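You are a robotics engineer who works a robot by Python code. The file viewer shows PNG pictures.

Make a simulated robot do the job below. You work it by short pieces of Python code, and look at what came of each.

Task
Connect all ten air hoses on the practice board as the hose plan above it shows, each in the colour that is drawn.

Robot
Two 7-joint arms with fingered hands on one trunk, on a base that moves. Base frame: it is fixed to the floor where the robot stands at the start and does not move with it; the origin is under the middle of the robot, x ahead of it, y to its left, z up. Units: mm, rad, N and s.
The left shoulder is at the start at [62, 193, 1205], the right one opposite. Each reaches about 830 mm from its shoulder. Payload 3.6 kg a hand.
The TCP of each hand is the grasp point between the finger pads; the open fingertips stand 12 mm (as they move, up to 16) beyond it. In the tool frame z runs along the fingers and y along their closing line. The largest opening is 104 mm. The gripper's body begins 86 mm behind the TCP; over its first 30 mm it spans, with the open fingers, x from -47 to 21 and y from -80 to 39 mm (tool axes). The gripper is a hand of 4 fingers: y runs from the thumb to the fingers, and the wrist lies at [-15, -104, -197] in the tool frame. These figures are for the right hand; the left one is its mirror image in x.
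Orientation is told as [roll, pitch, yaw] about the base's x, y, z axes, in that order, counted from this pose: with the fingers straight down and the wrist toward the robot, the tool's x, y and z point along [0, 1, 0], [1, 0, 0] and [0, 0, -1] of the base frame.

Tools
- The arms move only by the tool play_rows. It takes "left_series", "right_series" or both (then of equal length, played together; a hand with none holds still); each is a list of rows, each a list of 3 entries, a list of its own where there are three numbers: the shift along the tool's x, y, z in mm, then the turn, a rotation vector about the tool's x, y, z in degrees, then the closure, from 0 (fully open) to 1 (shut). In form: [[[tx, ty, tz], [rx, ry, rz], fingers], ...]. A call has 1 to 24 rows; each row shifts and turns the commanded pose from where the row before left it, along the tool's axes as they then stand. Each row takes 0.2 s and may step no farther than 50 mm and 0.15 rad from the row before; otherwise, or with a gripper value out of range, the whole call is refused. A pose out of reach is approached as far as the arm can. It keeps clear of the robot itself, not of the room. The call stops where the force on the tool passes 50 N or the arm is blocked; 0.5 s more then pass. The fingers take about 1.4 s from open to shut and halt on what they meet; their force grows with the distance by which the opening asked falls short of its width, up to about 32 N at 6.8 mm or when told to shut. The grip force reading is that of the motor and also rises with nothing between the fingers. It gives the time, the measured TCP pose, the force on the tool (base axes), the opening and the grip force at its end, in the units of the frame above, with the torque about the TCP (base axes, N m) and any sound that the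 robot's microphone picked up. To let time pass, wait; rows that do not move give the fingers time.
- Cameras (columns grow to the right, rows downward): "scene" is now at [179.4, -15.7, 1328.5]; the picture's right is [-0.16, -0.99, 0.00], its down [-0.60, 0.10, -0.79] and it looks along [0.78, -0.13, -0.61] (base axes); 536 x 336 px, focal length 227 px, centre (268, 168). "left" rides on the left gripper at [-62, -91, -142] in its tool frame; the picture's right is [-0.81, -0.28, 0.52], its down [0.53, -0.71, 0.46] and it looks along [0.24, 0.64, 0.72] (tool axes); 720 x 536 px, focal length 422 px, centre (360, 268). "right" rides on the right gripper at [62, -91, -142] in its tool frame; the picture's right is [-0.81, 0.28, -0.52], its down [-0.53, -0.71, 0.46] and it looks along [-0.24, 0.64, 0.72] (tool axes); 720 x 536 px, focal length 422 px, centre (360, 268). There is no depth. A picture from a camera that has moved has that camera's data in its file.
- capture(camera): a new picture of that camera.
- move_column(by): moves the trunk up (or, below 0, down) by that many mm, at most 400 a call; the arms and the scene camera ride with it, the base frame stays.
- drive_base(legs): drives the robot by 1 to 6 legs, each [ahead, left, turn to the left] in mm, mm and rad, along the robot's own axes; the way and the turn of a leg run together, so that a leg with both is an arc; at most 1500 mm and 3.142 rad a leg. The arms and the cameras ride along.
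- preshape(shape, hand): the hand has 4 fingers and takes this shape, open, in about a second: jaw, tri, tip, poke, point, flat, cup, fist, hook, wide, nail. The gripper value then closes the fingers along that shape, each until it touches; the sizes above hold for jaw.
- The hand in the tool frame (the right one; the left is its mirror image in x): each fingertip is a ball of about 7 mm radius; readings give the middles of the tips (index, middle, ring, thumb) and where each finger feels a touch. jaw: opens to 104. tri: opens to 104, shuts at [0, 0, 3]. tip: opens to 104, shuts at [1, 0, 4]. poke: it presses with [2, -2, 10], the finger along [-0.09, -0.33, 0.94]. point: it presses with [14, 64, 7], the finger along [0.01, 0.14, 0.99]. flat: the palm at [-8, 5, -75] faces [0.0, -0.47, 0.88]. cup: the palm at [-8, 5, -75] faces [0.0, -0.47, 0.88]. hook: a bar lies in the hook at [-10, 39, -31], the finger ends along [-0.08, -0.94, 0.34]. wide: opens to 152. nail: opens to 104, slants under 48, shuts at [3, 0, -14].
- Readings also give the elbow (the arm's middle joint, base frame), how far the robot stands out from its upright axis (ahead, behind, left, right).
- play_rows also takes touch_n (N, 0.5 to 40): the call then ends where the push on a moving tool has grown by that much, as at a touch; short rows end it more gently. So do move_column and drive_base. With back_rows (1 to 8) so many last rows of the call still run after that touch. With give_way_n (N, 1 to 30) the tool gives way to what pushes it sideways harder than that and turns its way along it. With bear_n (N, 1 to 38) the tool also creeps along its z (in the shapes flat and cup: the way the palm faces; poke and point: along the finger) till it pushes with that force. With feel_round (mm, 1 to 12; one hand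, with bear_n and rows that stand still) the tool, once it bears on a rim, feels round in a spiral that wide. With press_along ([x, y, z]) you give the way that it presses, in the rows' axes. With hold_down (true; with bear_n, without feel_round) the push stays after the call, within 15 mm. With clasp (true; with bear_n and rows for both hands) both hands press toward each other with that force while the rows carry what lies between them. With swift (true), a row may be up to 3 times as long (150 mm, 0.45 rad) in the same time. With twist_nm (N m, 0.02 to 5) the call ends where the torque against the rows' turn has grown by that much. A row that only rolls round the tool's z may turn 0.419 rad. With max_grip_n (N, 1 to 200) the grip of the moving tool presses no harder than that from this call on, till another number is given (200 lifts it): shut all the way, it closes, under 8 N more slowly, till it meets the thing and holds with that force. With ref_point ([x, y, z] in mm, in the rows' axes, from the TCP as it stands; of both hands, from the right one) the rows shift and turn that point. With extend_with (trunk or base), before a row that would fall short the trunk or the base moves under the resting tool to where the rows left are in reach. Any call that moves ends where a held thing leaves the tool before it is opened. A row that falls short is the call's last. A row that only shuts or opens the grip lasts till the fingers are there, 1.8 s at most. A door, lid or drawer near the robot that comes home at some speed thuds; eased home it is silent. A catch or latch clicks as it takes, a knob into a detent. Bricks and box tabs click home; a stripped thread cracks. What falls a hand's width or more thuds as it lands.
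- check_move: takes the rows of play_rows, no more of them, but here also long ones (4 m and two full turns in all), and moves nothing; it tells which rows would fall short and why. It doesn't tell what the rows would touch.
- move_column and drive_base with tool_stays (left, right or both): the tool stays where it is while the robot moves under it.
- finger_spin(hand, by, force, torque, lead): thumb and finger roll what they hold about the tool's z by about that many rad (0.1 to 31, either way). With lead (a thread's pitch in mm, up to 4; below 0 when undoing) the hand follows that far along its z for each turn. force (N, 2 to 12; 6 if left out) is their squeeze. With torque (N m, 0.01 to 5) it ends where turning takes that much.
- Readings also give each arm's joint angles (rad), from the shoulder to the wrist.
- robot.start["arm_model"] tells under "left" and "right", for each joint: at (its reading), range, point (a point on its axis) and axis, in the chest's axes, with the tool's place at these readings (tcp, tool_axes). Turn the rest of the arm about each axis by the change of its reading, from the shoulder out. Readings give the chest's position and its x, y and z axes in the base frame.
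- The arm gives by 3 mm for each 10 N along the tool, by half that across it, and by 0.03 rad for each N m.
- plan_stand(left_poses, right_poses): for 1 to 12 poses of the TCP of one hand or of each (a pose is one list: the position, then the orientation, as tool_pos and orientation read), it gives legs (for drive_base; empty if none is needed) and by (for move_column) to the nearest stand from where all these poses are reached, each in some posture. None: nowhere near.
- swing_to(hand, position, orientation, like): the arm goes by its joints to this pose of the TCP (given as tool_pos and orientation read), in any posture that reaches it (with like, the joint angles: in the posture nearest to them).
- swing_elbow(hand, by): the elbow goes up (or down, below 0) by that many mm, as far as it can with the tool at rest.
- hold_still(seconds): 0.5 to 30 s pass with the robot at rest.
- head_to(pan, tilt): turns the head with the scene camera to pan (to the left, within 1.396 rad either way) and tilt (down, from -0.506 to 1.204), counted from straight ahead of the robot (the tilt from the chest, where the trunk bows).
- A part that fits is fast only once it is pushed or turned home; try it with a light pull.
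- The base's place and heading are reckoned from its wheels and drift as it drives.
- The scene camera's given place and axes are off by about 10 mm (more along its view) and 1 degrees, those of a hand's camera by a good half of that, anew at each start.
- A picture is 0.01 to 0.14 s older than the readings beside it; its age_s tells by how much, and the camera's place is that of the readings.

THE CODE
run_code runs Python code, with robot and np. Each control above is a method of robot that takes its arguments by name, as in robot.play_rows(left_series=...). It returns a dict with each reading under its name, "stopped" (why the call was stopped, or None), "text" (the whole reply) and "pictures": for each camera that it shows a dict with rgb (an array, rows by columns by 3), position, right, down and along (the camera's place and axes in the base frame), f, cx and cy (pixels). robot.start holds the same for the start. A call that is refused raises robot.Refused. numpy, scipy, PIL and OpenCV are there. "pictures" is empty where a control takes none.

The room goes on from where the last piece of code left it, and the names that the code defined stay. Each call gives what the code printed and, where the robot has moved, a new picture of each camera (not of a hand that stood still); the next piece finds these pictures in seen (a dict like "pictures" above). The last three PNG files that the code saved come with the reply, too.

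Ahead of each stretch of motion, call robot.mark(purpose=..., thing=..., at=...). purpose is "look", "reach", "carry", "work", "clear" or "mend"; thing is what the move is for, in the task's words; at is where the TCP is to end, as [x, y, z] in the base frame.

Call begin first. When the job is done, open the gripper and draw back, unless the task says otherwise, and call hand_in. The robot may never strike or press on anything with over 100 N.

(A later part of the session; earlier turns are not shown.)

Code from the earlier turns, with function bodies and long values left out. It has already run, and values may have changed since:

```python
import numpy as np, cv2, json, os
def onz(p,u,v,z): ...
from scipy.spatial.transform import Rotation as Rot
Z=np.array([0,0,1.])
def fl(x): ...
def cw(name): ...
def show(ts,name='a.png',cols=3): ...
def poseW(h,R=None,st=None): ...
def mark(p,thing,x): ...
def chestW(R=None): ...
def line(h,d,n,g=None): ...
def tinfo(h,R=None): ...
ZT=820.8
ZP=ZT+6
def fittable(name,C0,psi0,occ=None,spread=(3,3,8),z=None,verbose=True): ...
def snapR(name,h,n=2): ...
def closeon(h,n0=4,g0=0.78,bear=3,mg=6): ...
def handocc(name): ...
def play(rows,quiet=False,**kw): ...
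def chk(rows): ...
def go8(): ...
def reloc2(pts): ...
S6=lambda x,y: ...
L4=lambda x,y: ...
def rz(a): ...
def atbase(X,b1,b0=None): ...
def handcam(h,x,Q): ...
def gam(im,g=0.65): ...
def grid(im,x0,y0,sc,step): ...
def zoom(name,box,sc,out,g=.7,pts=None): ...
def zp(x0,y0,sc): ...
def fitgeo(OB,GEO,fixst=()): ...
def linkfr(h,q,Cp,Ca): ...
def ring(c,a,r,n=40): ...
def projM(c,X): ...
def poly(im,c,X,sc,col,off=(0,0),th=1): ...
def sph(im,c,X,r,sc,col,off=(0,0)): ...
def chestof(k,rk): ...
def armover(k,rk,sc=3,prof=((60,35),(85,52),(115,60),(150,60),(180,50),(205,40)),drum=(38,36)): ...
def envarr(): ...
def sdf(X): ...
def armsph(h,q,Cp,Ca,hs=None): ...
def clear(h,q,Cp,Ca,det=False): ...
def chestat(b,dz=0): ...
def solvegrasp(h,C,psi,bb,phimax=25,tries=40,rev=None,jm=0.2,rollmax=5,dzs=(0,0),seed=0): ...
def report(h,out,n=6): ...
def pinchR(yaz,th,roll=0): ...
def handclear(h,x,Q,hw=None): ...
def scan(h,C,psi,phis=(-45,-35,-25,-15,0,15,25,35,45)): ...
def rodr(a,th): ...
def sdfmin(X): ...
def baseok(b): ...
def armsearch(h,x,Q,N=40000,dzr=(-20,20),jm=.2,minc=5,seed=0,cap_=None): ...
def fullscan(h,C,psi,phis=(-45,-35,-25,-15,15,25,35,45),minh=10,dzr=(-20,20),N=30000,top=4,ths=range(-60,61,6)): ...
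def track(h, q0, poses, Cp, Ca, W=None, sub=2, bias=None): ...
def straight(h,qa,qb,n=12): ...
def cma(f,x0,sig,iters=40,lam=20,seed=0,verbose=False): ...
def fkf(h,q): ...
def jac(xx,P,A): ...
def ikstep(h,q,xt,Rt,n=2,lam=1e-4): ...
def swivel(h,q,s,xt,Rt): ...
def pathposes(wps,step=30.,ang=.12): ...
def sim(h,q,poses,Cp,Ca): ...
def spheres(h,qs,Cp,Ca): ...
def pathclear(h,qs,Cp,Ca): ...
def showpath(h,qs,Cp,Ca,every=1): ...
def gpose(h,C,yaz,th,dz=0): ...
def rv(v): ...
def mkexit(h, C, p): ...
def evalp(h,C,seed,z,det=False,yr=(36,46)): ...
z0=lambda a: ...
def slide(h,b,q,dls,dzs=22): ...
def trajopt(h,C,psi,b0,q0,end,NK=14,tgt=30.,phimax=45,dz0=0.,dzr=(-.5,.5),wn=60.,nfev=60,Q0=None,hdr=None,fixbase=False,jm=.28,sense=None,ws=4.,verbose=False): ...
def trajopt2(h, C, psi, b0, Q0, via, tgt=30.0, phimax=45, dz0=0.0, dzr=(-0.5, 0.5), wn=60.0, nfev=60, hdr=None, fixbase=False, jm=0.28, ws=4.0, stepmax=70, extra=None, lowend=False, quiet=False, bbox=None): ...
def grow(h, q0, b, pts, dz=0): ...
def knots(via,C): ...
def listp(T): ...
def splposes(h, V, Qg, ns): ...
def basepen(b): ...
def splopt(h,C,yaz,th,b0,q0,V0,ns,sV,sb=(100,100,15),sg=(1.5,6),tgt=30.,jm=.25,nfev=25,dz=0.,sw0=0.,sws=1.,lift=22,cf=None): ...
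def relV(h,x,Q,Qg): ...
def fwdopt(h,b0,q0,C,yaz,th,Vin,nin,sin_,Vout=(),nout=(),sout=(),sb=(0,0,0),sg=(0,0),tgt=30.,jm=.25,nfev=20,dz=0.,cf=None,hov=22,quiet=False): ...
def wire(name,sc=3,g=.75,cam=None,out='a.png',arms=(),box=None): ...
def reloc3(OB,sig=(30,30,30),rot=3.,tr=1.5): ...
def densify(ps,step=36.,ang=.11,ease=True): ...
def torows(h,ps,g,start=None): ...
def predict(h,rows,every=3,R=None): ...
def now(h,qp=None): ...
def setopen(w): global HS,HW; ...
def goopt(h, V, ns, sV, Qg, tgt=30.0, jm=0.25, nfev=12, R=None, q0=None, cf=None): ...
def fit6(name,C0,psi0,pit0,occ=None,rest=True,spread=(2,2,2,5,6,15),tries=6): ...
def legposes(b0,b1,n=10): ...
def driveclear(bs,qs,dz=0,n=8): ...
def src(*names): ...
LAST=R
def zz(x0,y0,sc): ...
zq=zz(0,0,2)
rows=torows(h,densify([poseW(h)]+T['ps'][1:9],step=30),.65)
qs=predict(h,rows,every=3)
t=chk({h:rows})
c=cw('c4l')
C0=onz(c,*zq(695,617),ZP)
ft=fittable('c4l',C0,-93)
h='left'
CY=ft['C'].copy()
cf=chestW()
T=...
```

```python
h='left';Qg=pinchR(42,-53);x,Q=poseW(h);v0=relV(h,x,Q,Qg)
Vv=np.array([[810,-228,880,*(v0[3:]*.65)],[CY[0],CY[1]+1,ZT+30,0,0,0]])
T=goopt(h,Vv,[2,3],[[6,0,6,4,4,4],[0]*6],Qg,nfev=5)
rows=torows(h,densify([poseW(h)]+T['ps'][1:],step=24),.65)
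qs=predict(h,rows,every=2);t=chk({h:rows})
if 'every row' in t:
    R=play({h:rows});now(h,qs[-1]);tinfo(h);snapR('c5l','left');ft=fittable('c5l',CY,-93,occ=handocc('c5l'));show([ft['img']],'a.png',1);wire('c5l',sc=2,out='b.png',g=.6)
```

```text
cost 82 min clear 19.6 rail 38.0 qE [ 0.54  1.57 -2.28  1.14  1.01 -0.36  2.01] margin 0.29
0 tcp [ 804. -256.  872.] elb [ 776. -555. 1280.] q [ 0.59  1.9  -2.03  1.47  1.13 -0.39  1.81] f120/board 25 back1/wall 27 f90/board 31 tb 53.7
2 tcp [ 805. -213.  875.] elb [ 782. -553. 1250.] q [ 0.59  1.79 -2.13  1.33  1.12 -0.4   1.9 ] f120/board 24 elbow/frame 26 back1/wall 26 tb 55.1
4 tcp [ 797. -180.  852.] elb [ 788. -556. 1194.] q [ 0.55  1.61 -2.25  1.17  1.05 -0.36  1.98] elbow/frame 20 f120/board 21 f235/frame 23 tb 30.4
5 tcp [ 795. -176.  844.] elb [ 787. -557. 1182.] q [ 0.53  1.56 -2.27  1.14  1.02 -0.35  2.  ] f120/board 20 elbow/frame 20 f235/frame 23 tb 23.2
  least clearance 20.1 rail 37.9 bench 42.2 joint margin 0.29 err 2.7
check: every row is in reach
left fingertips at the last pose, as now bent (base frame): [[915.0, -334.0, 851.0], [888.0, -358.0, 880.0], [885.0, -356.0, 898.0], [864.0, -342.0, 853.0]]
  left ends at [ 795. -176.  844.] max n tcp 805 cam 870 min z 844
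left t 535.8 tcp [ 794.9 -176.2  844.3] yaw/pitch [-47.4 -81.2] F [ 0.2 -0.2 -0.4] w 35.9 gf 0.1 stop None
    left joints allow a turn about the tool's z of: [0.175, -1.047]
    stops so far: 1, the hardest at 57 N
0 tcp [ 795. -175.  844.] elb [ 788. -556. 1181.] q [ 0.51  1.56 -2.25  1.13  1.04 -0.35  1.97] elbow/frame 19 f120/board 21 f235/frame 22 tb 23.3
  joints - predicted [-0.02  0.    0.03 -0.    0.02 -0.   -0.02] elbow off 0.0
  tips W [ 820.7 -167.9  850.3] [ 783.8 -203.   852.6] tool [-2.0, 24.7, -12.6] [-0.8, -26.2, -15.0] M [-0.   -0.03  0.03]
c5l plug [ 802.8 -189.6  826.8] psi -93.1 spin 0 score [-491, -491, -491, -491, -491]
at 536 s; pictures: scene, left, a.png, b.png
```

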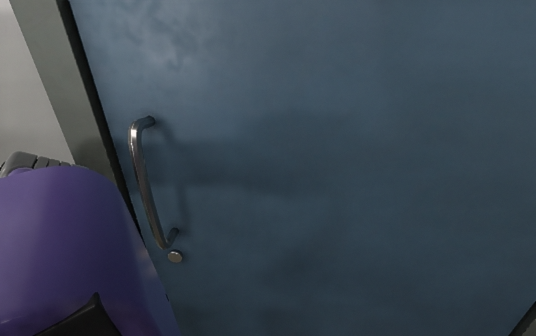

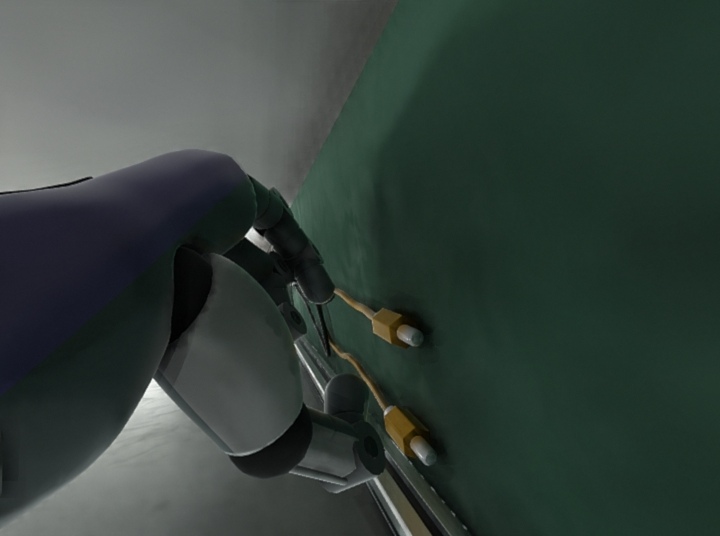

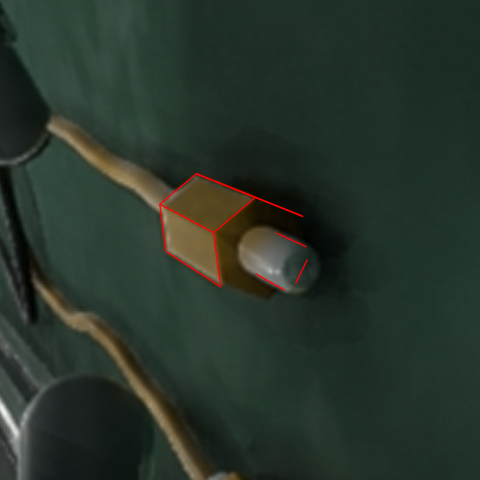

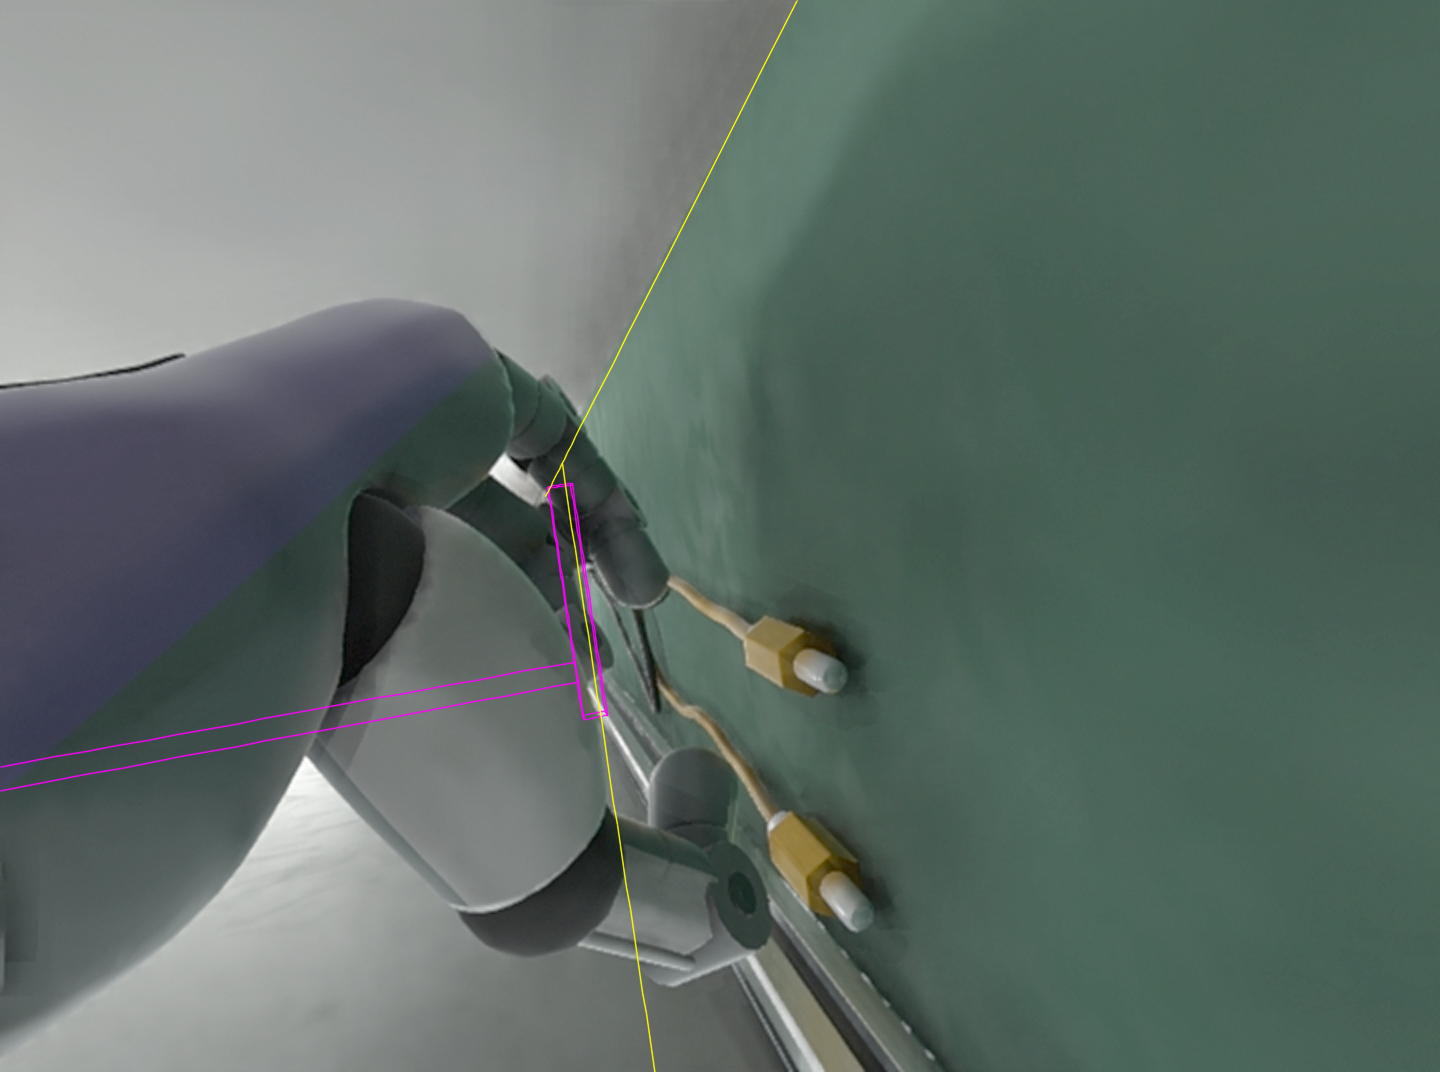

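```python
h='left';mark('reach','yellow hose plug behind the board',np.array([795.5,-178.5,823]))
rows=line(h,[0.6,-2.5,-19.5],2);qs=predict(h,rows,every=1)
R=play({h:rows});tinfo(h)
R=closeon(h,4,.65,4,6);now(h);snapR('c6l','left');zoom('c6l',(240,230,480,480),4,'a.png',g=.55)
```

```text
0 tcp [ 795. -177.  835.] elb [ 788. -558. 1172.] q [ 0.51  1.53 -2.25  1.11  1.07 -0.35  1.97] elbow/frame 20 f120/board 21 f235/frame 22 tb 13.5
1 tcp [ 795. -179.  825.] elb [ 787. -559. 1162.] q [ 0.5   1.5  -2.26  1.08  1.1  -0.35  1.96] elbow/frame 21 f120/board 21 cam/bench 22 tb 3.8
  least clearance 20.5 rail 23.0 bench 22.3 joint margin 0.31 err 0.2
left t 536.7 tcp [ 796.1 -177.1  826.5] yaw/pitch [-47.5 -81.2] F [-0.3 -0.7  0.2] w 35.9 gf 0.1 stop None
    left joints allow a turn about the tool's z of: [0.175, -0.873]
    stops so far: 1, the hardest at 57 N
  tips W [ 822.1 -169.1  832.5] [ 784.9 -203.9  834.8] tool [-2.0, 24.7, -12.6] [-0.8, -26.2, -15.0] M [-0.01 -0.03 -0.01]
left t 538.6 tcp [ 795.9 -178.4  821.3] yaw/pitch [-46.  -81.1] F [ 0.3 -0.3  5.2] w 18.3 gf 5.1 stop None
    left_touch: [[-5.3, 10.8, -5.8], -, -, [-6.7, -13.1, -9.6]]
    left joints allow a turn about the tool's z of: [0.175, -0.873]
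    stops so far: 1, the hardest at 57 N
  tips W [ 815.3 -177.3  827.4] [ 790.7 -201.1  828. ] tool [-2.5, 15.2, -13.3] [-2.6, -19.0, -14.8] M [-0.01 -0.07  0.02]
0 tcp [ 797. -177.  822.] elb [ 786. -559. 1157.] q [ 0.48  1.48 -2.25  1.06  1.08 -0.35  1.99] cam/bench 18 f120/board 20 elbow/frame 21 tb 0.3
at 539 s; pictures: scene, left, a.png
```

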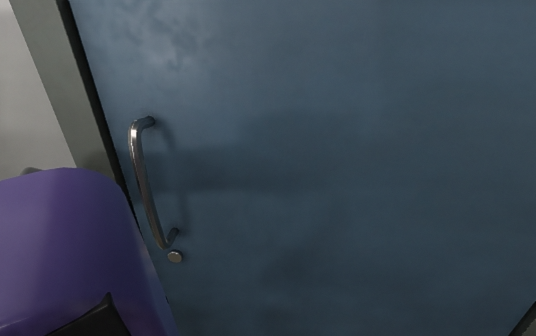

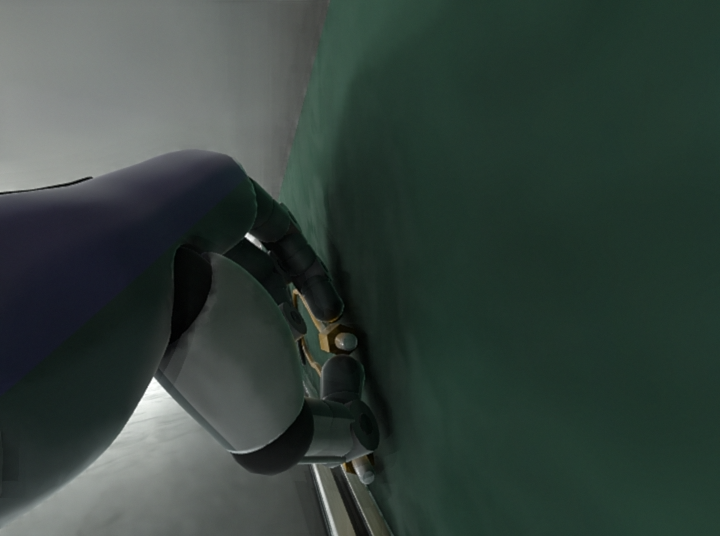

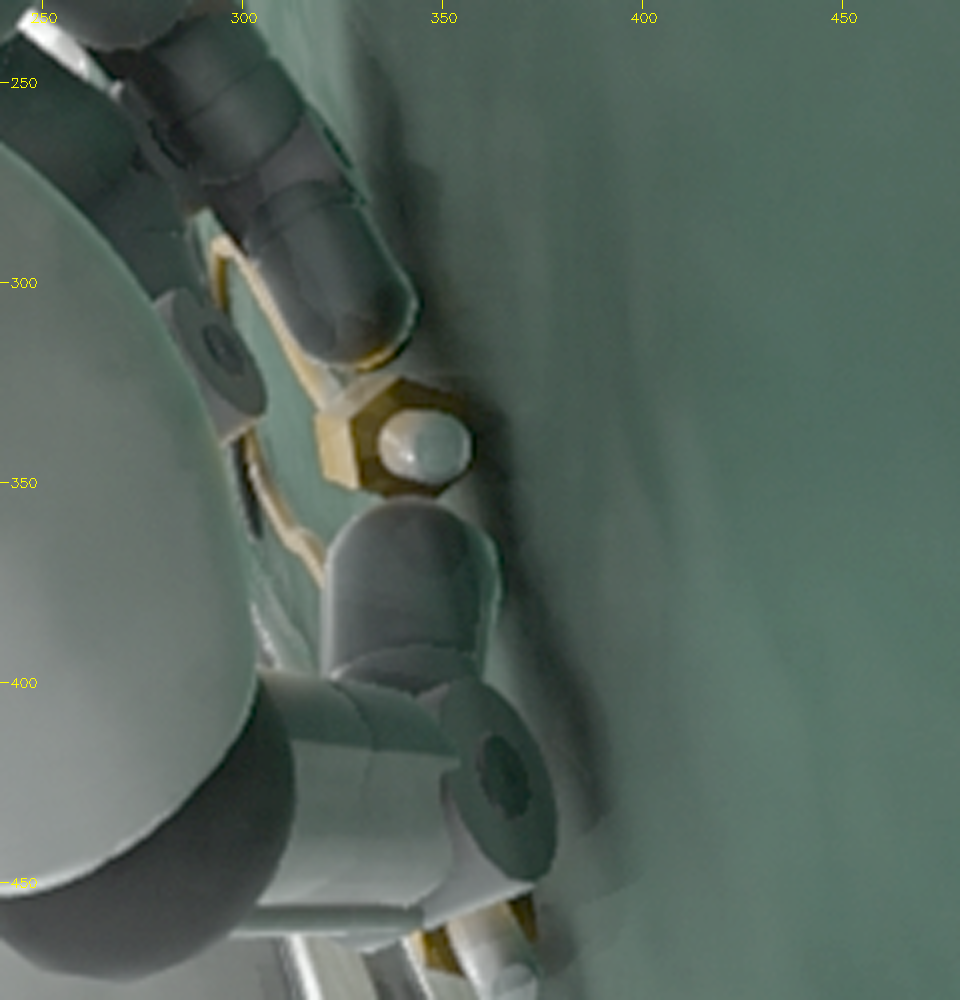

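```python
h='left';x,Q=poseW(h)
R=play({h:[[[0,0,0],[0,0,0],1.0]]*5},bear_n=2,press_along=fl(Q.T@-Z),max_grip_n=7.5);tinfo(h);snapR('c7l','left');zoom('c7l',(240,230,480,480),4,'a.png',g=.55)
```

```text
left t 540.0 tcp [ 795.9 -179.6  822.8] yaw/pitch [-46.8 -81.1] F [1.2 0.7 3.4] w 8.6 gf 7.2 stop None
    left_touch: [[-2.3, 6.2, -8.4], -, -, [-4.6, -8.2, -13.4]]
    left joints allow a turn about the tool's z of: [0.175, -0.873]
    stops so far: 1, the hardest at 57 N
  tips W [ 812.5 -181.   828.1] [ 796.6 -199.6  830.1] tool [-3.1, 11.4, -12.8] [-3.4, -12.8, -16.7] M [ 0.01 -0.04 -0.04]
at 540 s; pictures: scene, left, a.png
```

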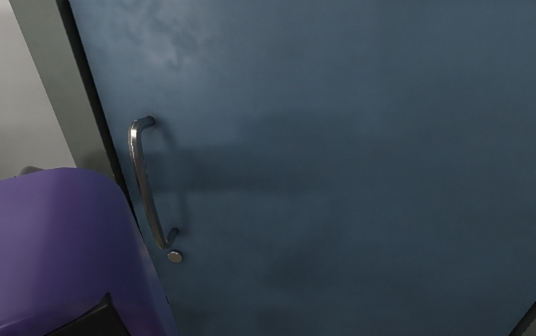

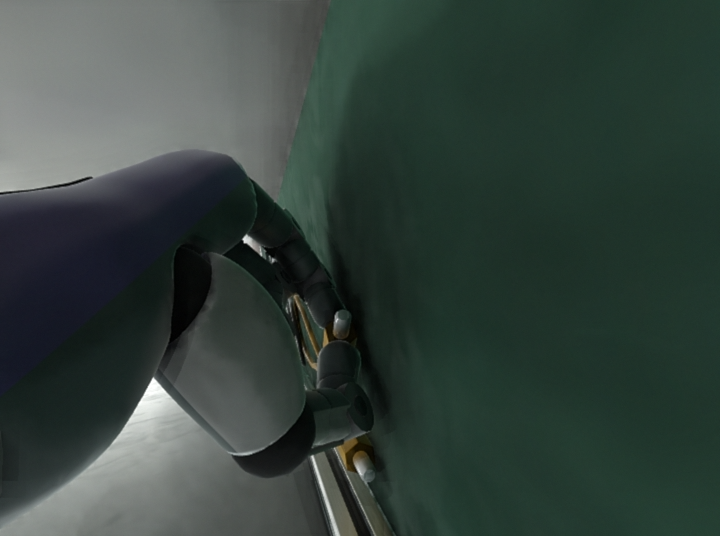

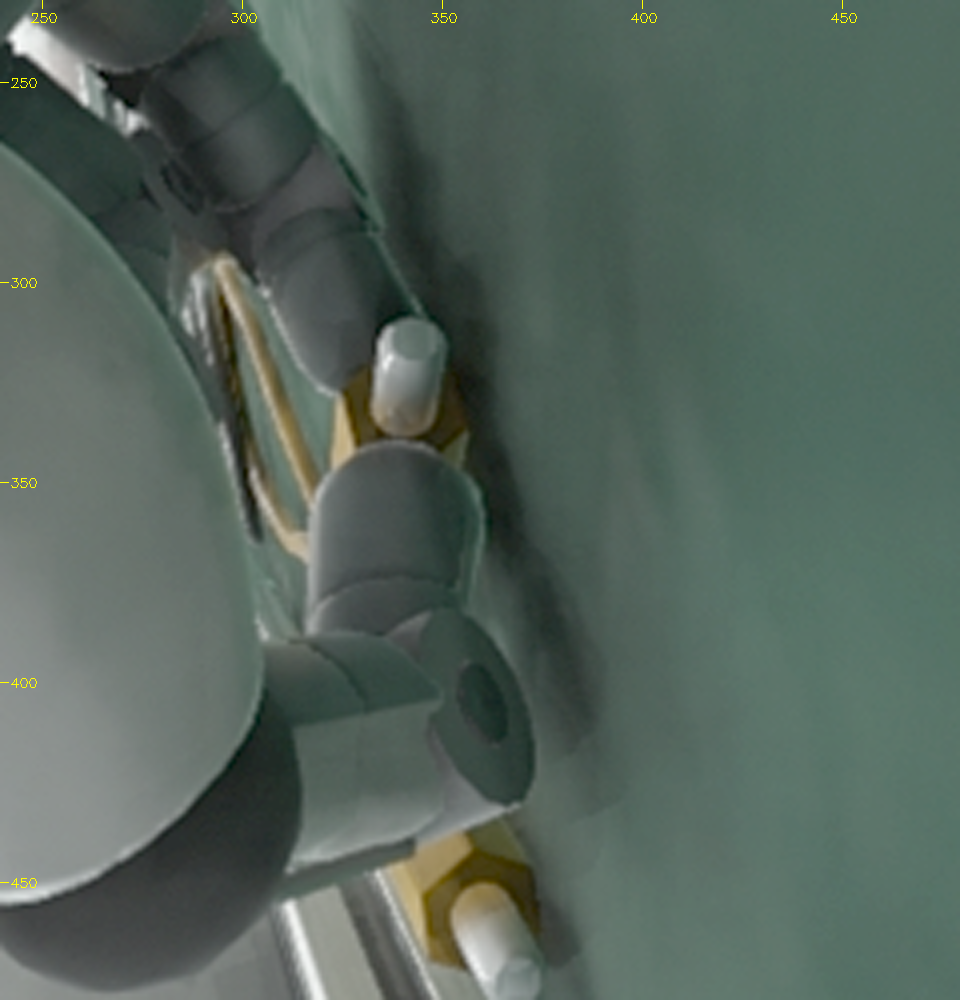

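```python
h='left';mark('carry','yellow hose out from behind the board',np.array([785,-470,830.]))
rows=line(h,[0,-3,21],3);qs=predict(h,rows,every=0)
R=play({h:rows});tinfo(h);now(h,qs[-1]);snapR('c8l','left');zoom('c8l',(240,230,480,480),4,'a.png',g=.55)
```

```text
least clearance 20.2 rail 24.1 bench 27.4 joint margin 0.33 err 0.2
left t 541.2 tcp [ 795.7 -180.7  839. ] yaw/pitch [-46.7 -81.1] F [ 0.4  0.6 -0.4] w 0.1 gf 3.2 stop stopped in row 3 (left hand): the held thing left the tool; the commanded pose is now the measured one
    left joints allow a turn about the tool's z of: [0.175, -1.047]
    stops so far: 1, the hardest at 57 N
    stopped in row 3 (left hand): the held thing left the tool; the commanded pose is now the measured one
  tips W [ 808.2 -187.2  843.8] [ 799.1 -195.2  846.4] tool [-4.1, 5.0, -13.4] [-1.9, -7.1, -14.9] M [-0.02 -0.01  0.02]
0 tcp [ 796. -181.  840.] elb [ 789. -556. 1182.] q [ 0.51  1.57 -2.22  1.15  1.   -0.38  2.01] elbow/frame 19 f120/board 21 f235/frame 22 tb 18.4
  joints - predicted [-0.01 -0.01  0.01 -0.01  0.01  0.    0.  ] elbow off 3.3
at 541 s; pictures: scene, left, a.png
```

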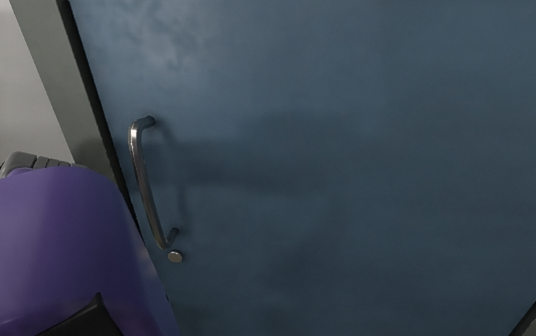

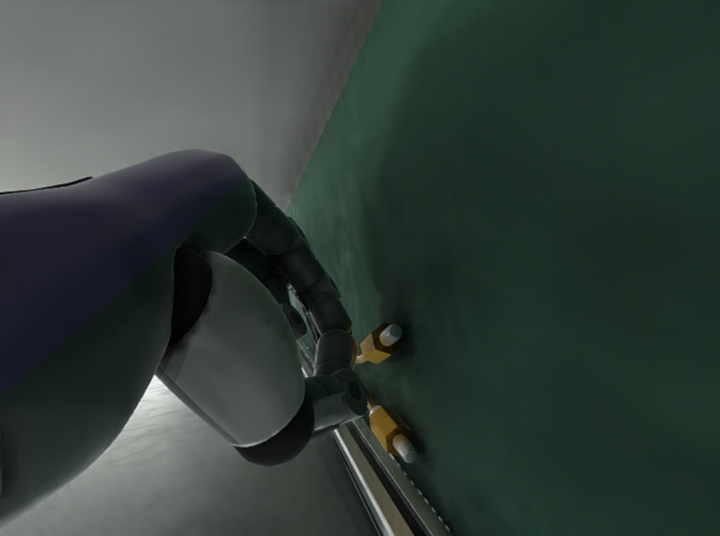

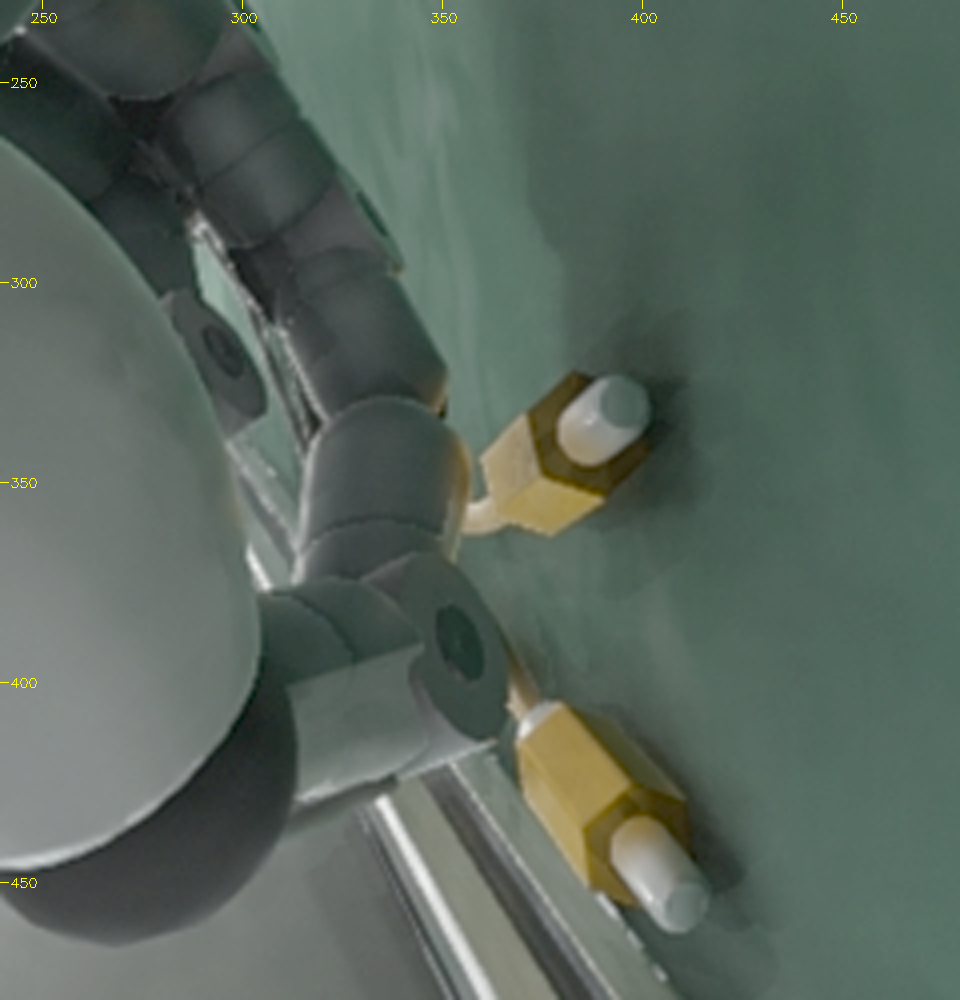

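```python
h='left';c=cw('c8l');C0=onz(c,*zz(240,230,4)(560,455),ZP);print(C0)
ft=fittable('c8l',C0,-65,occ=handocc('c8l'),spread=(3,4,12));ft2=fit6('c8l',ft['C'],ft['psi'],0,occ=handocc('c8l'));show([ft['img'],ft2['img']],'a.png',2)
CY=ft['C'].copy();cf=chestW()
for yaz,th in[(42,-53),(44,-48),(48,-48),(48,-44),(52,-44),(52,-40),(56,-40),(56,-35)]:
    Qg=pinchR(yaz,th)
    Vv=np.array([[CY[0],CY[1],ZT+20,0,0,0],[CY[0],CY[1],ZT+8,0,0,0]])
    print(yaz,th,end=' ');T=goopt(h,Vv,[4,1],[[0,0,1,0,0,0],[0]*6],Qg,nfev=0);showpath(h,T['qs'][-1:],*cf)
```

```text
[ 797.03 -190.85  826.8 ]
c8l plug [ 797.2 -192.9  826.8] psi -71.3 spin 3 score [-441, -440, -439, -435, -300]
c8l -445 C [ 797.  -192.1  826.6] psi -71.2 pitch -0.4 spin 3 low -0.3
c8l -444 C [ 797.1 -192.4  826.7] psi -71.2 pitch -0.5 spin 3 low -0.3
c8l -440 C [ 797.2 -192.8  826.9] psi -70.9 pitch -0.5 spin 4 low -0.1
42 -53 cost 424 min clear 17.4 rail 18.6 qE [ 0.49  1.51 -2.23  1.13  0.99 -0.38  2.06] margin 0.33
0 tcp [ 789. -183.  822.] elb [ 788. -558. 1166.] q [ 0.49  1.51 -2.23  1.13  0.99 -0.38  2.06] f120/board 17 tip_j/board 17 cam/footR 18 tb 1.2
44 -48 cost 472 min clear 15.7 rail 29.6 qE [ 0.48  1.53 -2.25  1.12  0.96 -0.28  2.17] margin 0.32
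0 tcp [ 789. -183.  821.] elb [ 787. -556. 1170.] q [ 0.48  1.53 -2.25  1.12  0.96 -0.28  2.17] f120/board 15 tip_j/board 18 elbow/frame 20 tb 1.5
48 -48 cost 216 min clear 19.3 rail 30.5 qE [ 0.48  1.52 -2.25  1.08  1.32 -0.27  1.86] margin 0.32
0 tcp [ 789. -184.  821.] elb [ 787. -557. 1167.] q [ 0.48  1.52 -2.25  1.08  1.32 -0.27  1.86] elbow/frame 20 tip_j/board 21 f120/board 22 tb 1.5
48 -44 cost 297 min clear 17.7 rail 30.5 qE [ 0.46  1.53 -2.26  1.09  1.15 -0.19  2.08] margin 0.3
0 tcp [ 789. -184.  820.] elb [ 787. -556. 1171.] q [ 0.46  1.53 -2.26  1.09  1.15 -0.19  2.08] f120/board 17 tip_j/board 21 elbow/frame 21 tb 1.7
52 -44 cost 187 min clear 19.3 rail 30.5 qE [ 0.46  1.51 -2.26  1.04  1.63 -0.21  1.64] margin 0.31
0 tcp [ 788. -185.  820.] elb [ 786. -556. 1167.] q [ 0.46  1.51 -2.26  1.04  1.63 -0.21  1.64] elbow/frame 21 f235/frame 23 f120/board 23 tb 1.7
52 -40 cost 227 min clear 19.0 rail 30.5 qE [ 0.44  1.52 -2.28  1.06  1.51 -0.12  1.81] margin 0.29
0 tcp [ 789. -185.  819.] elb [ 786. -555. 1170.] q [ 0.44  1.52 -2.28  1.06  1.51 -0.12  1.81] f120/board 18 elbow/frame 22 tip_j/board 23 tb 1.9
56 -40 cost 285 min clear 19.3 rail 30.5 qE [ 0.43  1.51 -2.27  1.01  2.11 -0.16  1.27] margin 0.3
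0 tcp [ 788. -186.  819.] elb [ 785. -555. 1166.] q [ 0.43  1.51 -2.27  1.01  2.11 -0.16  1.27] elbow/frame 22 f235/frame 24 f120/board 24 tb 1.9
56 -35 cost 417 min clear 17.7 rail 30.5 qE [ 0.35  1.52 -2.23  1.04  2.51 -0.06  0.93] margin 0.28
0 tcp [ 789. -186.  818.] elb [ 784. -553. 1170.] q [ 0.35  1.52 -2.23  1.04  2.51 -0.06  0.93] f120/board 17 elbow/frame 23 f90/board 24 tb 2.1
at 541 s; pictures: a.png
```

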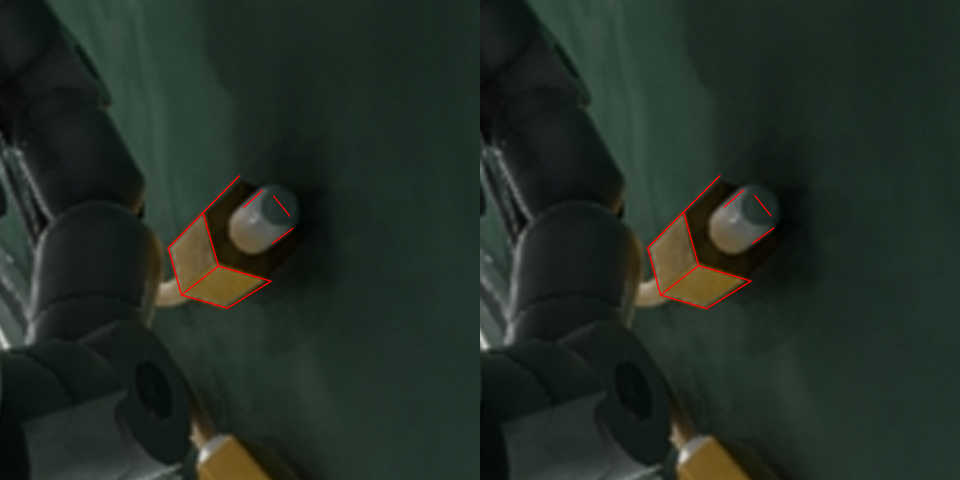

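```python
h='left';Qg=pinchR(44,-48);CY=np.array([797.,-191.5,ZP]);xg,_=gpose(h,CY,44,-48,dz=2.5)
mark('mend','yellow hose plug (pinch again)',xg)
x,Q=poseW(h);ps=densify([(x,Q),(xg+[0,0,17],Qg)],step=6,ang=.05,ease=False)+densify([(xg+[0,0,17],Qg),(xg,Qg)],step=9,ease=False)
g=np.r_[np.linspace(.85,.70,len(ps)-2),.70,.70];rows=torows(h,ps,g);qs=predict(h,rows,every=2);t=chk({h:rows})
if 'every row' in t:
    R=play({h:rows});tinfo(h);now(h,qs[-1]);snapR('c9l','left');zoom('c9l',(240,230,480,480),4,'a.png',g=.55)
```

```text
0 tcp [ 792. -181.  840.] elb [ 788. -555. 1186.] q [ 0.5   1.58 -2.23  1.17  0.96 -0.34  2.08] f120/board 18 elbow/frame 19 tip_j/board 21 tb 19.4
2 tcp [ 789. -182.  832.] elb [ 788. -555. 1181.] q [ 0.48  1.56 -2.25  1.15  0.93 -0.28  2.17] f120/board 15 tip_j/board 18 elbow/frame 20 tb 12.5
3 tcp [ 789. -182.  824.] elb [ 787. -556. 1172.] q [ 0.48  1.53 -2.25  1.13  0.96 -0.28  2.17] f120/board 15 tip_j/board 18 elbow/frame 21 tb 4.0
  least clearance 15.6 rail 32.2 bench 35.8 joint margin 0.31 err 1.0
check: every row is in reach
left fingertips at the last pose, as now bent (base frame): [[886.0, -339.0, 830.0], [880.0, -358.0, 861.0], [876.0, -353.0, 879.0], [874.0, -341.0, 832.0]]
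  left ends at [ 789. -182.  824.] max n tcp 792 cam 840 min z 824
left t 542.4 tcp [ 788.8 -183.2  824.5] yaw/pitch [-45.4 -76. ] F [ 0.3 -0.2 -0.1] w 31.9 gf 0.1 stop None
    left joints allow a turn about the tool's z of: [0.0, -1.047]
    stops so far: 1, the hardest at 57 N
  tips W [ 813.4 -176.   831.4] [ 780.6 -207.7  833.2] tool [-3.0, 22.7, -13.5] [-1.5, -22.9, -14.7] M [0.01 0.04 0.01]
0 tcp [ 790. -182.  823.] elb [ 787. -556. 1172.] q [ 0.47  1.53 -2.24  1.12  0.96 -0.28  2.17] f120/board 15 tip_j/board 19 elbow/frame 20 tb 3.9
  joints - predicted [-0.01 -0.    0.01 -0.    0.    0.    0.  ] elbow off 0.4
at 542 s; pictures: scene, left, a.png
```

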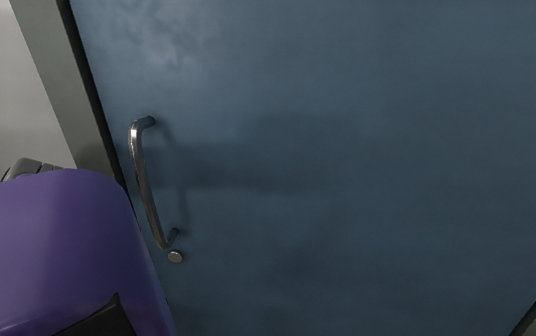

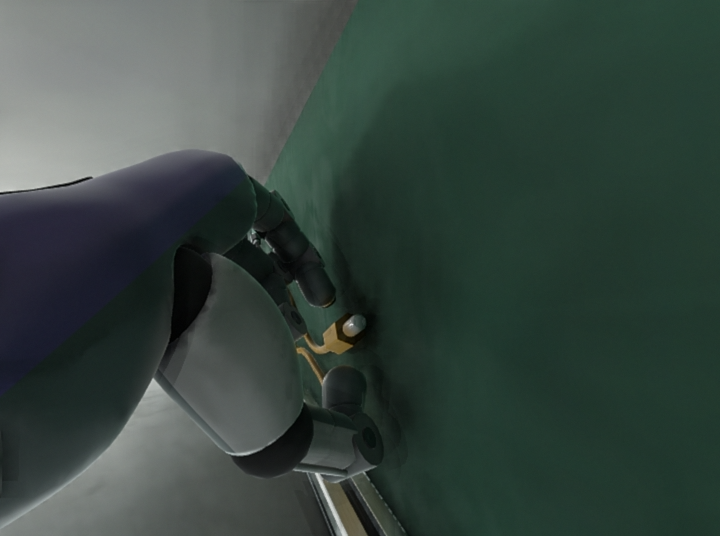

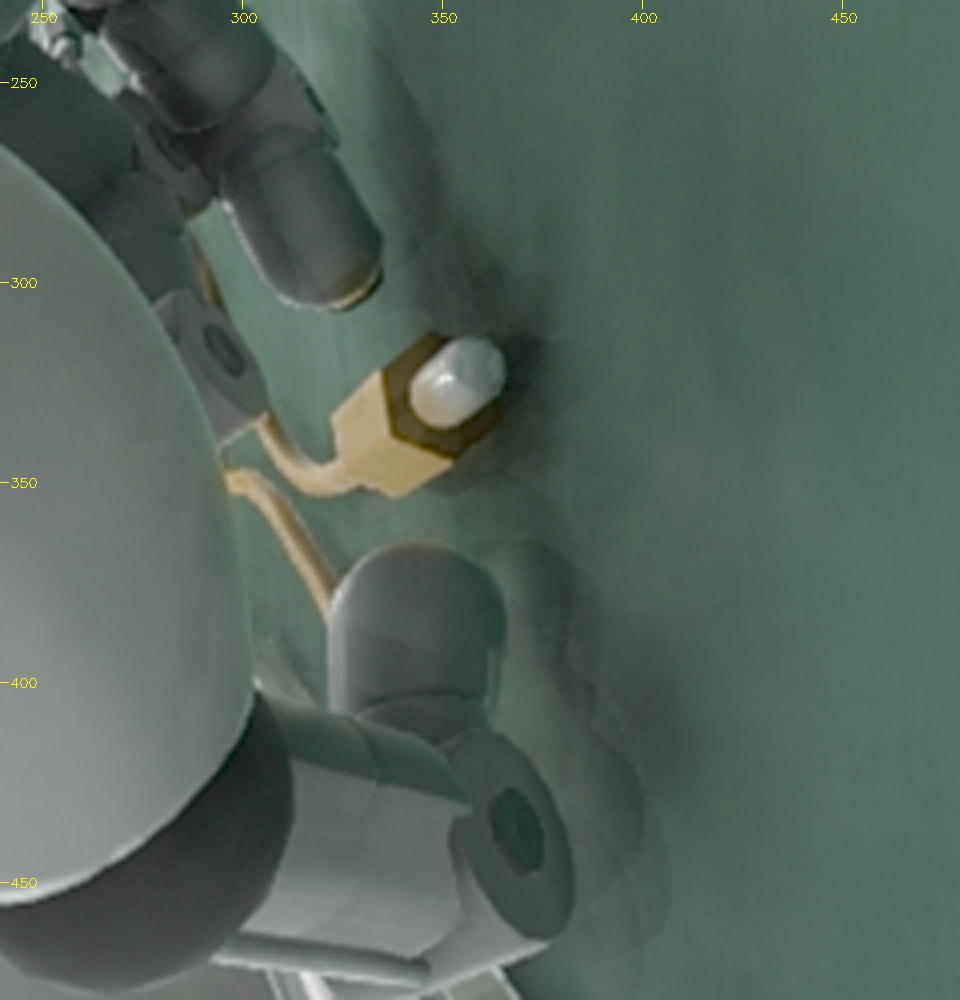

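```python
h='left';x,Q=poseW(h)
R=play({h:[[[0,0,0],[0,0,0],.72]]*3+[[[0,0,0],[0,0,0],1.0]]*6},bear_n=4.5,press_along=fl(Q.T@-Z),max_grip_n=7.5);tinfo(h);now(h);snapR('c10l','left');zoom('c10l',(240,230,480,480),4,'a.png',g=.55)
```

```text
left t 545.3 tcp [ 790.7 -181.4  819.7] yaw/pitch [-45.  -76.1] F [ 0.9 -0.2  4.8] w 9.5 gf 7.4 stop None
    left_touch: [[-1.4, 6.6, -8.2], -, -, [-4.1, -7.5, -12.9]]
    left joints allow a turn about the tool's z of: [0.0, -1.047]
    stops so far: 1, the hardest at 57 N
  tips W [ 806.9 -183.3  827.4] [ 790.6 -199.7  828.5] tool [-2.7, 10.4, -14.4] [-2.2, -12.7, -15.7] M [-0.08 -0.07 -0.02]
0 tcp [ 791. -182.  819.] elb [ 786. -557. 1166.] q [ 0.46  1.51 -2.25  1.1   0.97 -0.27  2.17] f120/board 15 tip_j/board 20 f90/board 21 tb -0.8
at 545 s; pictures: scene, left, a.png
```

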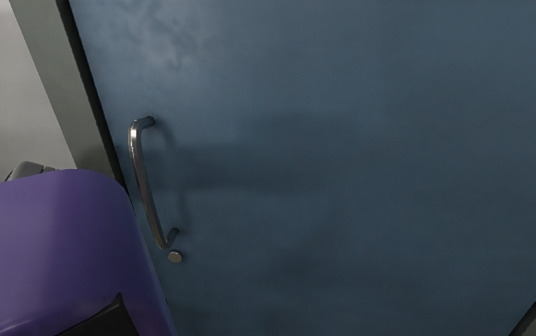

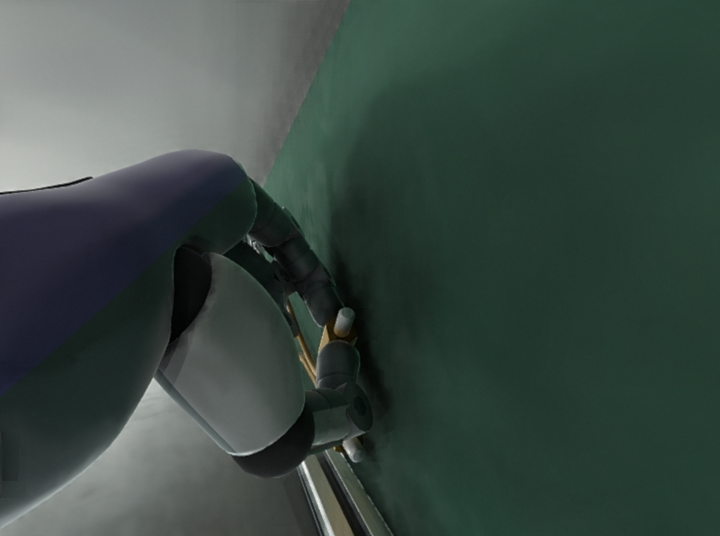

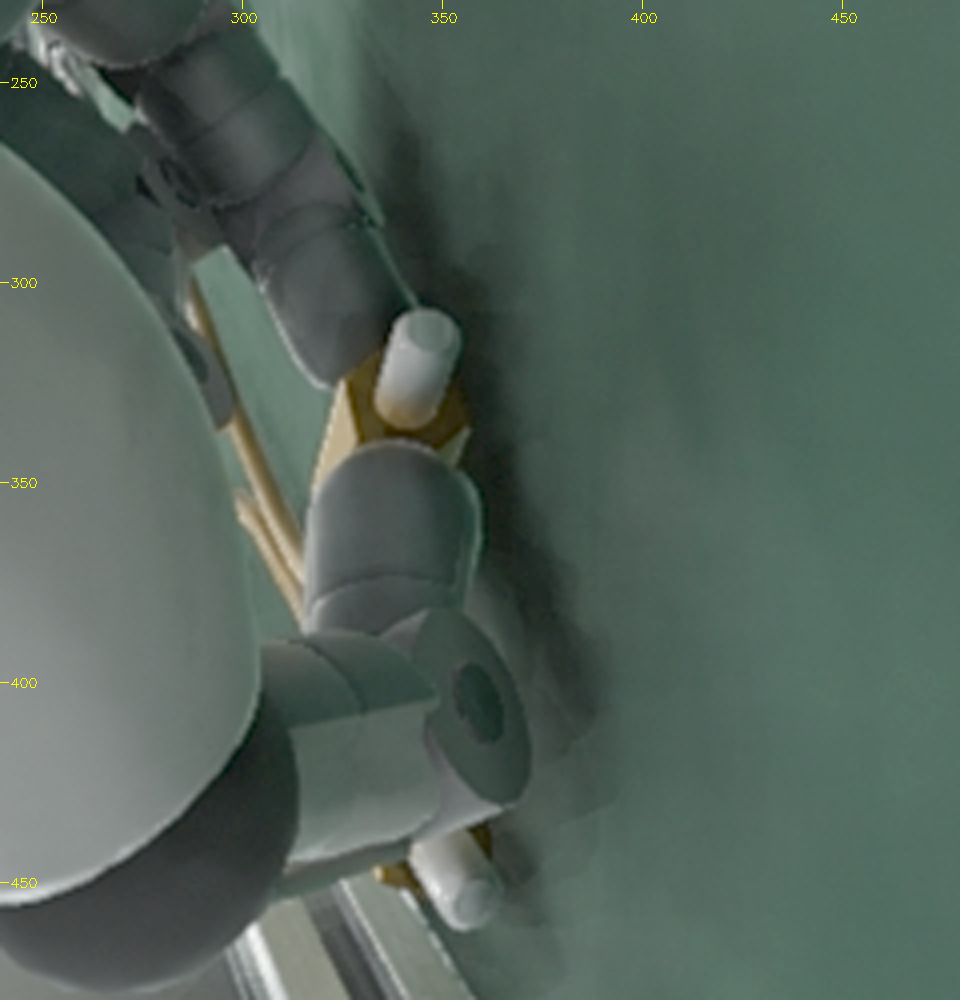

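```python
h='left';setopen(12);Qg=pinchR(44,-48);x,Q=poseW(h);v0=relV(h,x,Q,Qg);print(v0.round(1))
def Vof(C,yaz,th,Qg): return np.r_[C,np.degrees(Rot.from_matrix(pinchR(yaz,th)@Qg.T).as_rotvec())]
cf=chestW();z0_=v0[2]
for yaz,th,n_,l_ in[(44,-25,805,-330),(40,-25,805,-330),(36,-25,810,-330),(44,-15,805,-350),(38,-15,810,-350),(32,-15,810,-350),(32,-10,810,-365),(26,-15,815,-360),(38,-5,805,-370)]:
    Vv=np.array([Vof([(v0[0]+n_)/2+2,(v0[1]+l_)/2,z0_],(44+yaz)/2+1,(-48+th)/2,Qg),Vof([n_,l_,z0_],yaz,th,Qg)])
    print(yaz,th,n_,l_,end=' ');T=goopt(h,Vv,[3,3],[[0,0,1,0,0,0],[0]*6],Qg,nfev=0);showpath(h,T['qs'][[3,6]],*cf)
```

```text
[ 798.6 -191.1  827.4    0.2   -0.2   -0.2]
44 -25 805 -330 cost 6878 min clear -9.3 rail 25.0 qE [ 0.75  1.89 -2.14  1.71  0.25 -0.53  2.74] margin 0.26
0 tcp [ 797. -252.  817.] elb [ 786. -554. 1230.] q [ 0.58  1.73 -2.13  1.44  0.55 -0.4   2.5 ] drum1/board 12 f120/board 12 f90/board 13 tb 0.6
1 tcp [ 800. -323.  815.] elb [ 768. -544. 1273.] q [ 0.75  1.89 -2.14  1.71  0.25 -0.53  2.74] drum1/board -9 f90/board 4 f120/board 5 tb 1.0
40 -25 805 -330 cost 13990 min clear -17.2 rail 24.9 qE [ 0.74  1.88 -2.16  1.73  0.12 -0.55  2.82] margin 0.18
0 tcp [ 797. -252.  817.] elb [ 786. -554. 1230.] q [ 0.58  1.73 -2.14  1.45  0.45 -0.41  2.58] drum1/board 7 f120/board 9 f90/board 10 tb 0.6
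1 tcp [ 800. -323.  815.] elb [ 769. -544. 1272.] q [ 0.74  1.88 -2.16  1.73  0.12 -0.55  2.82] drum1/board -17 f90/board 0 f120/board 1 tb 1.0
36 -25 810 -330 cost 18115 min clear -19.7 rail 24.8 qE [ 0.74  1.88 -2.17  1.72  0.01 -0.57  2.87] margin 0.13
0 tcp [ 800. -252.  817.] elb [ 786. -554. 1230.] q [ 0.57  1.73 -2.14  1.46  0.37 -0.42  2.64] drum1/board 6 f90/board 8 f120/board 8 tb 0.6
1 tcp [ 806. -323.  815.] elb [ 769. -544. 1271.] q [ 0.74  1.88 -2.17  1.72  0.01 -0.57  2.87] drum1/board -19 f90/board -3 f120/board 0 tb 1.0
44 -15 805 -350 cost 41464 min clear -29.1 rail 19.8 qE [ 0.88  1.95 -2.26  1.77 -0.06 -0.53  3.05] margin -0.05
0 tcp [ 798. -263.  816.] elb [ 784. -552. 1239.] q [ 0.61  1.76 -2.16  1.49  0.33 -0.38  2.75] drum1/board 3 f90/board 5 f120/board 5 tb 0.8
1 tcp [ 801. -345.  814.] elb [ 752. -532. 1284.] q [ 0.88  1.95 -2.26  1.77 -0.06 -0.53  3.05] drum1/board -29 f90/board -12 f120/board -12 tb 1.2
38 -15 810 -350 cost 58349 min clear -33.2 rail 22.7 qE [ 0.86  1.93 -2.28  1.76 -0.23 -0.56  3.14] margin -0.14
0 tcp [ 800. -263.  816.] elb [ 784. -552. 1238.] q [ 0.6   1.76 -2.17  1.49  0.2  -0.4   2.84] drum1/board 0 f90/board 2 f120/board 3 tb 0.8
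1 tcp [ 807. -344.  814.] elb [ 755. -533. 1282.] q [ 0.86  1.93 -2.28  1.76 -0.23 -0.56  3.14] drum1/board -33 f90/board -17 f120/board -15 tb 1.2
32 -15 810 -350 cost 98852 min clear -39.6 rail 25.9 qE [ 0.82  1.91 -2.3   1.76 -0.41 -0.61  3.26] margin -0.25
0 tcp [ 801. -262.  816.] elb [ 785. -553. 1237.] q [ 0.58  1.75 -2.17  1.51  0.08 -0.43  2.94] drum1/board -5 f90/board -1 f120/board 0 tb 0.8
1 tcp [ 808. -344.  814.] elb [ 759. -536. 1277.] q [ 0.82  1.91 -2.3   1.76 -0.41 -0.61  3.26] drum1/board -39 f90/board -22 drum2/board -21 tb 1.2
32 -10 810 -365 cost 147170 min clear -46.9 rail 14.0 qE [ 0.87  1.93 -2.34  1.78 -0.53 -0.64  3.37] margin -0.37
0 tcp [ 801. -270.  816.] elb [ 783. -552. 1242.] q [ 0.6   1.77 -2.19  1.53 -0.01 -0.44  3.03] drum1/board -8 f90/board -5 f120/board -3 tb 0.9
1 tcp [ 808. -360.  814.] elb [ 753. -532. 1281.] q [ 0.87  1.93 -2.34  1.78 -0.53 -0.64  3.37] drum1/board -46 f90/board -26 f120/board -23 tb 1.2
26 -15 815 -360 cost 109273 min clear -41.2 rail 20.0 qE [ 0.79  1.9  -2.28  1.77 -0.51 -0.66  3.27] margin -0.27
0 tcp [ 804. -267.  816.] elb [ 784. -553. 1239.] q [ 0.58  1.76 -2.17  1.53  0.   -0.47  2.97] drum1/board -8 f90/board -4 f120/board -1 tb 0.8
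1 tcp [ 813. -354.  814.] elb [ 762. -539. 1277.] q [ 0.79  1.9  -2.28  1.77 -0.51 -0.66  3.27] drum1/board -41 f90/board -21 drum2/board -21 tb 1.2
38 -5 805 -370 cost 183995 min clear -39.5 rail 6.5 qE [ 0.96  1.97 -2.4   1.8  -0.54 -0.62  3.45] margin -0.45
0 tcp [ 799. -273.  816.] elb [ 781. -550. 1245.] q [ 0.63  1.78 -2.21  1.54 -0.03 -0.42  3.1 ] drum1/board -9 f90/board -6 f120/board -5 tb 0.9
1 tcp [ 803. -366.  813.] elb [ 742. -524. 1285.] q [ 0.96  1.97 -2.4   1.8  -0.54 -0.62  3.45] drum1/board -39 link6/board -30 f90/board -30 tb 1.2
at 545 s; pictures: none, as the robot has not moved
```

```python
h='left';mark('carry','yellow hose out from behind the board',np.array([785,-470,830.]))
x,Q=poseW(h)
rows=[[fl(Q.T@np.array(d,float)),[0,0,0],1.0] for d in([0,0,2],[0,0,3],[.5,-1,5],[1.5,-3,6])]
R=play({h:rows});tinfo(h);now(h);snapR('c11l','left');zoom('c11l',(240,230,480,480),4,'a.png',g=.55)
```

```text
left t 546.6 tcp [ 790.2 -187.   833.4] yaw/pitch [-46.1 -76.1] F [-0.7 -0.7  0.3] w 5.8 gf 3.6 stop None
    left_touch: [[-3.8, 4.0, -8.0], -, -, [-5.7, -8.2, -8.1]]
    left joints allow a turn about the tool's z of: [0.0, -1.047]
    stops so far: 1, the hardest at 57 N
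  tips W [ 805.5 -189.7  838.9] [ 789.7 -205.1  840.7] tool [-4.3, 9.1, -13.0] [-3.0, -12.9, -14.3] M [0.01 0.02 0.03]
0 tcp [ 792. -186.  833.] elb [ 788. -556. 1186.] q [ 0.48  1.58 -2.22  1.17  0.93 -0.3   2.15] f120/board 17 elbow/frame 19 f90/board 22 tb 13.7
at 547 s; pictures: scene, left, a.png
```

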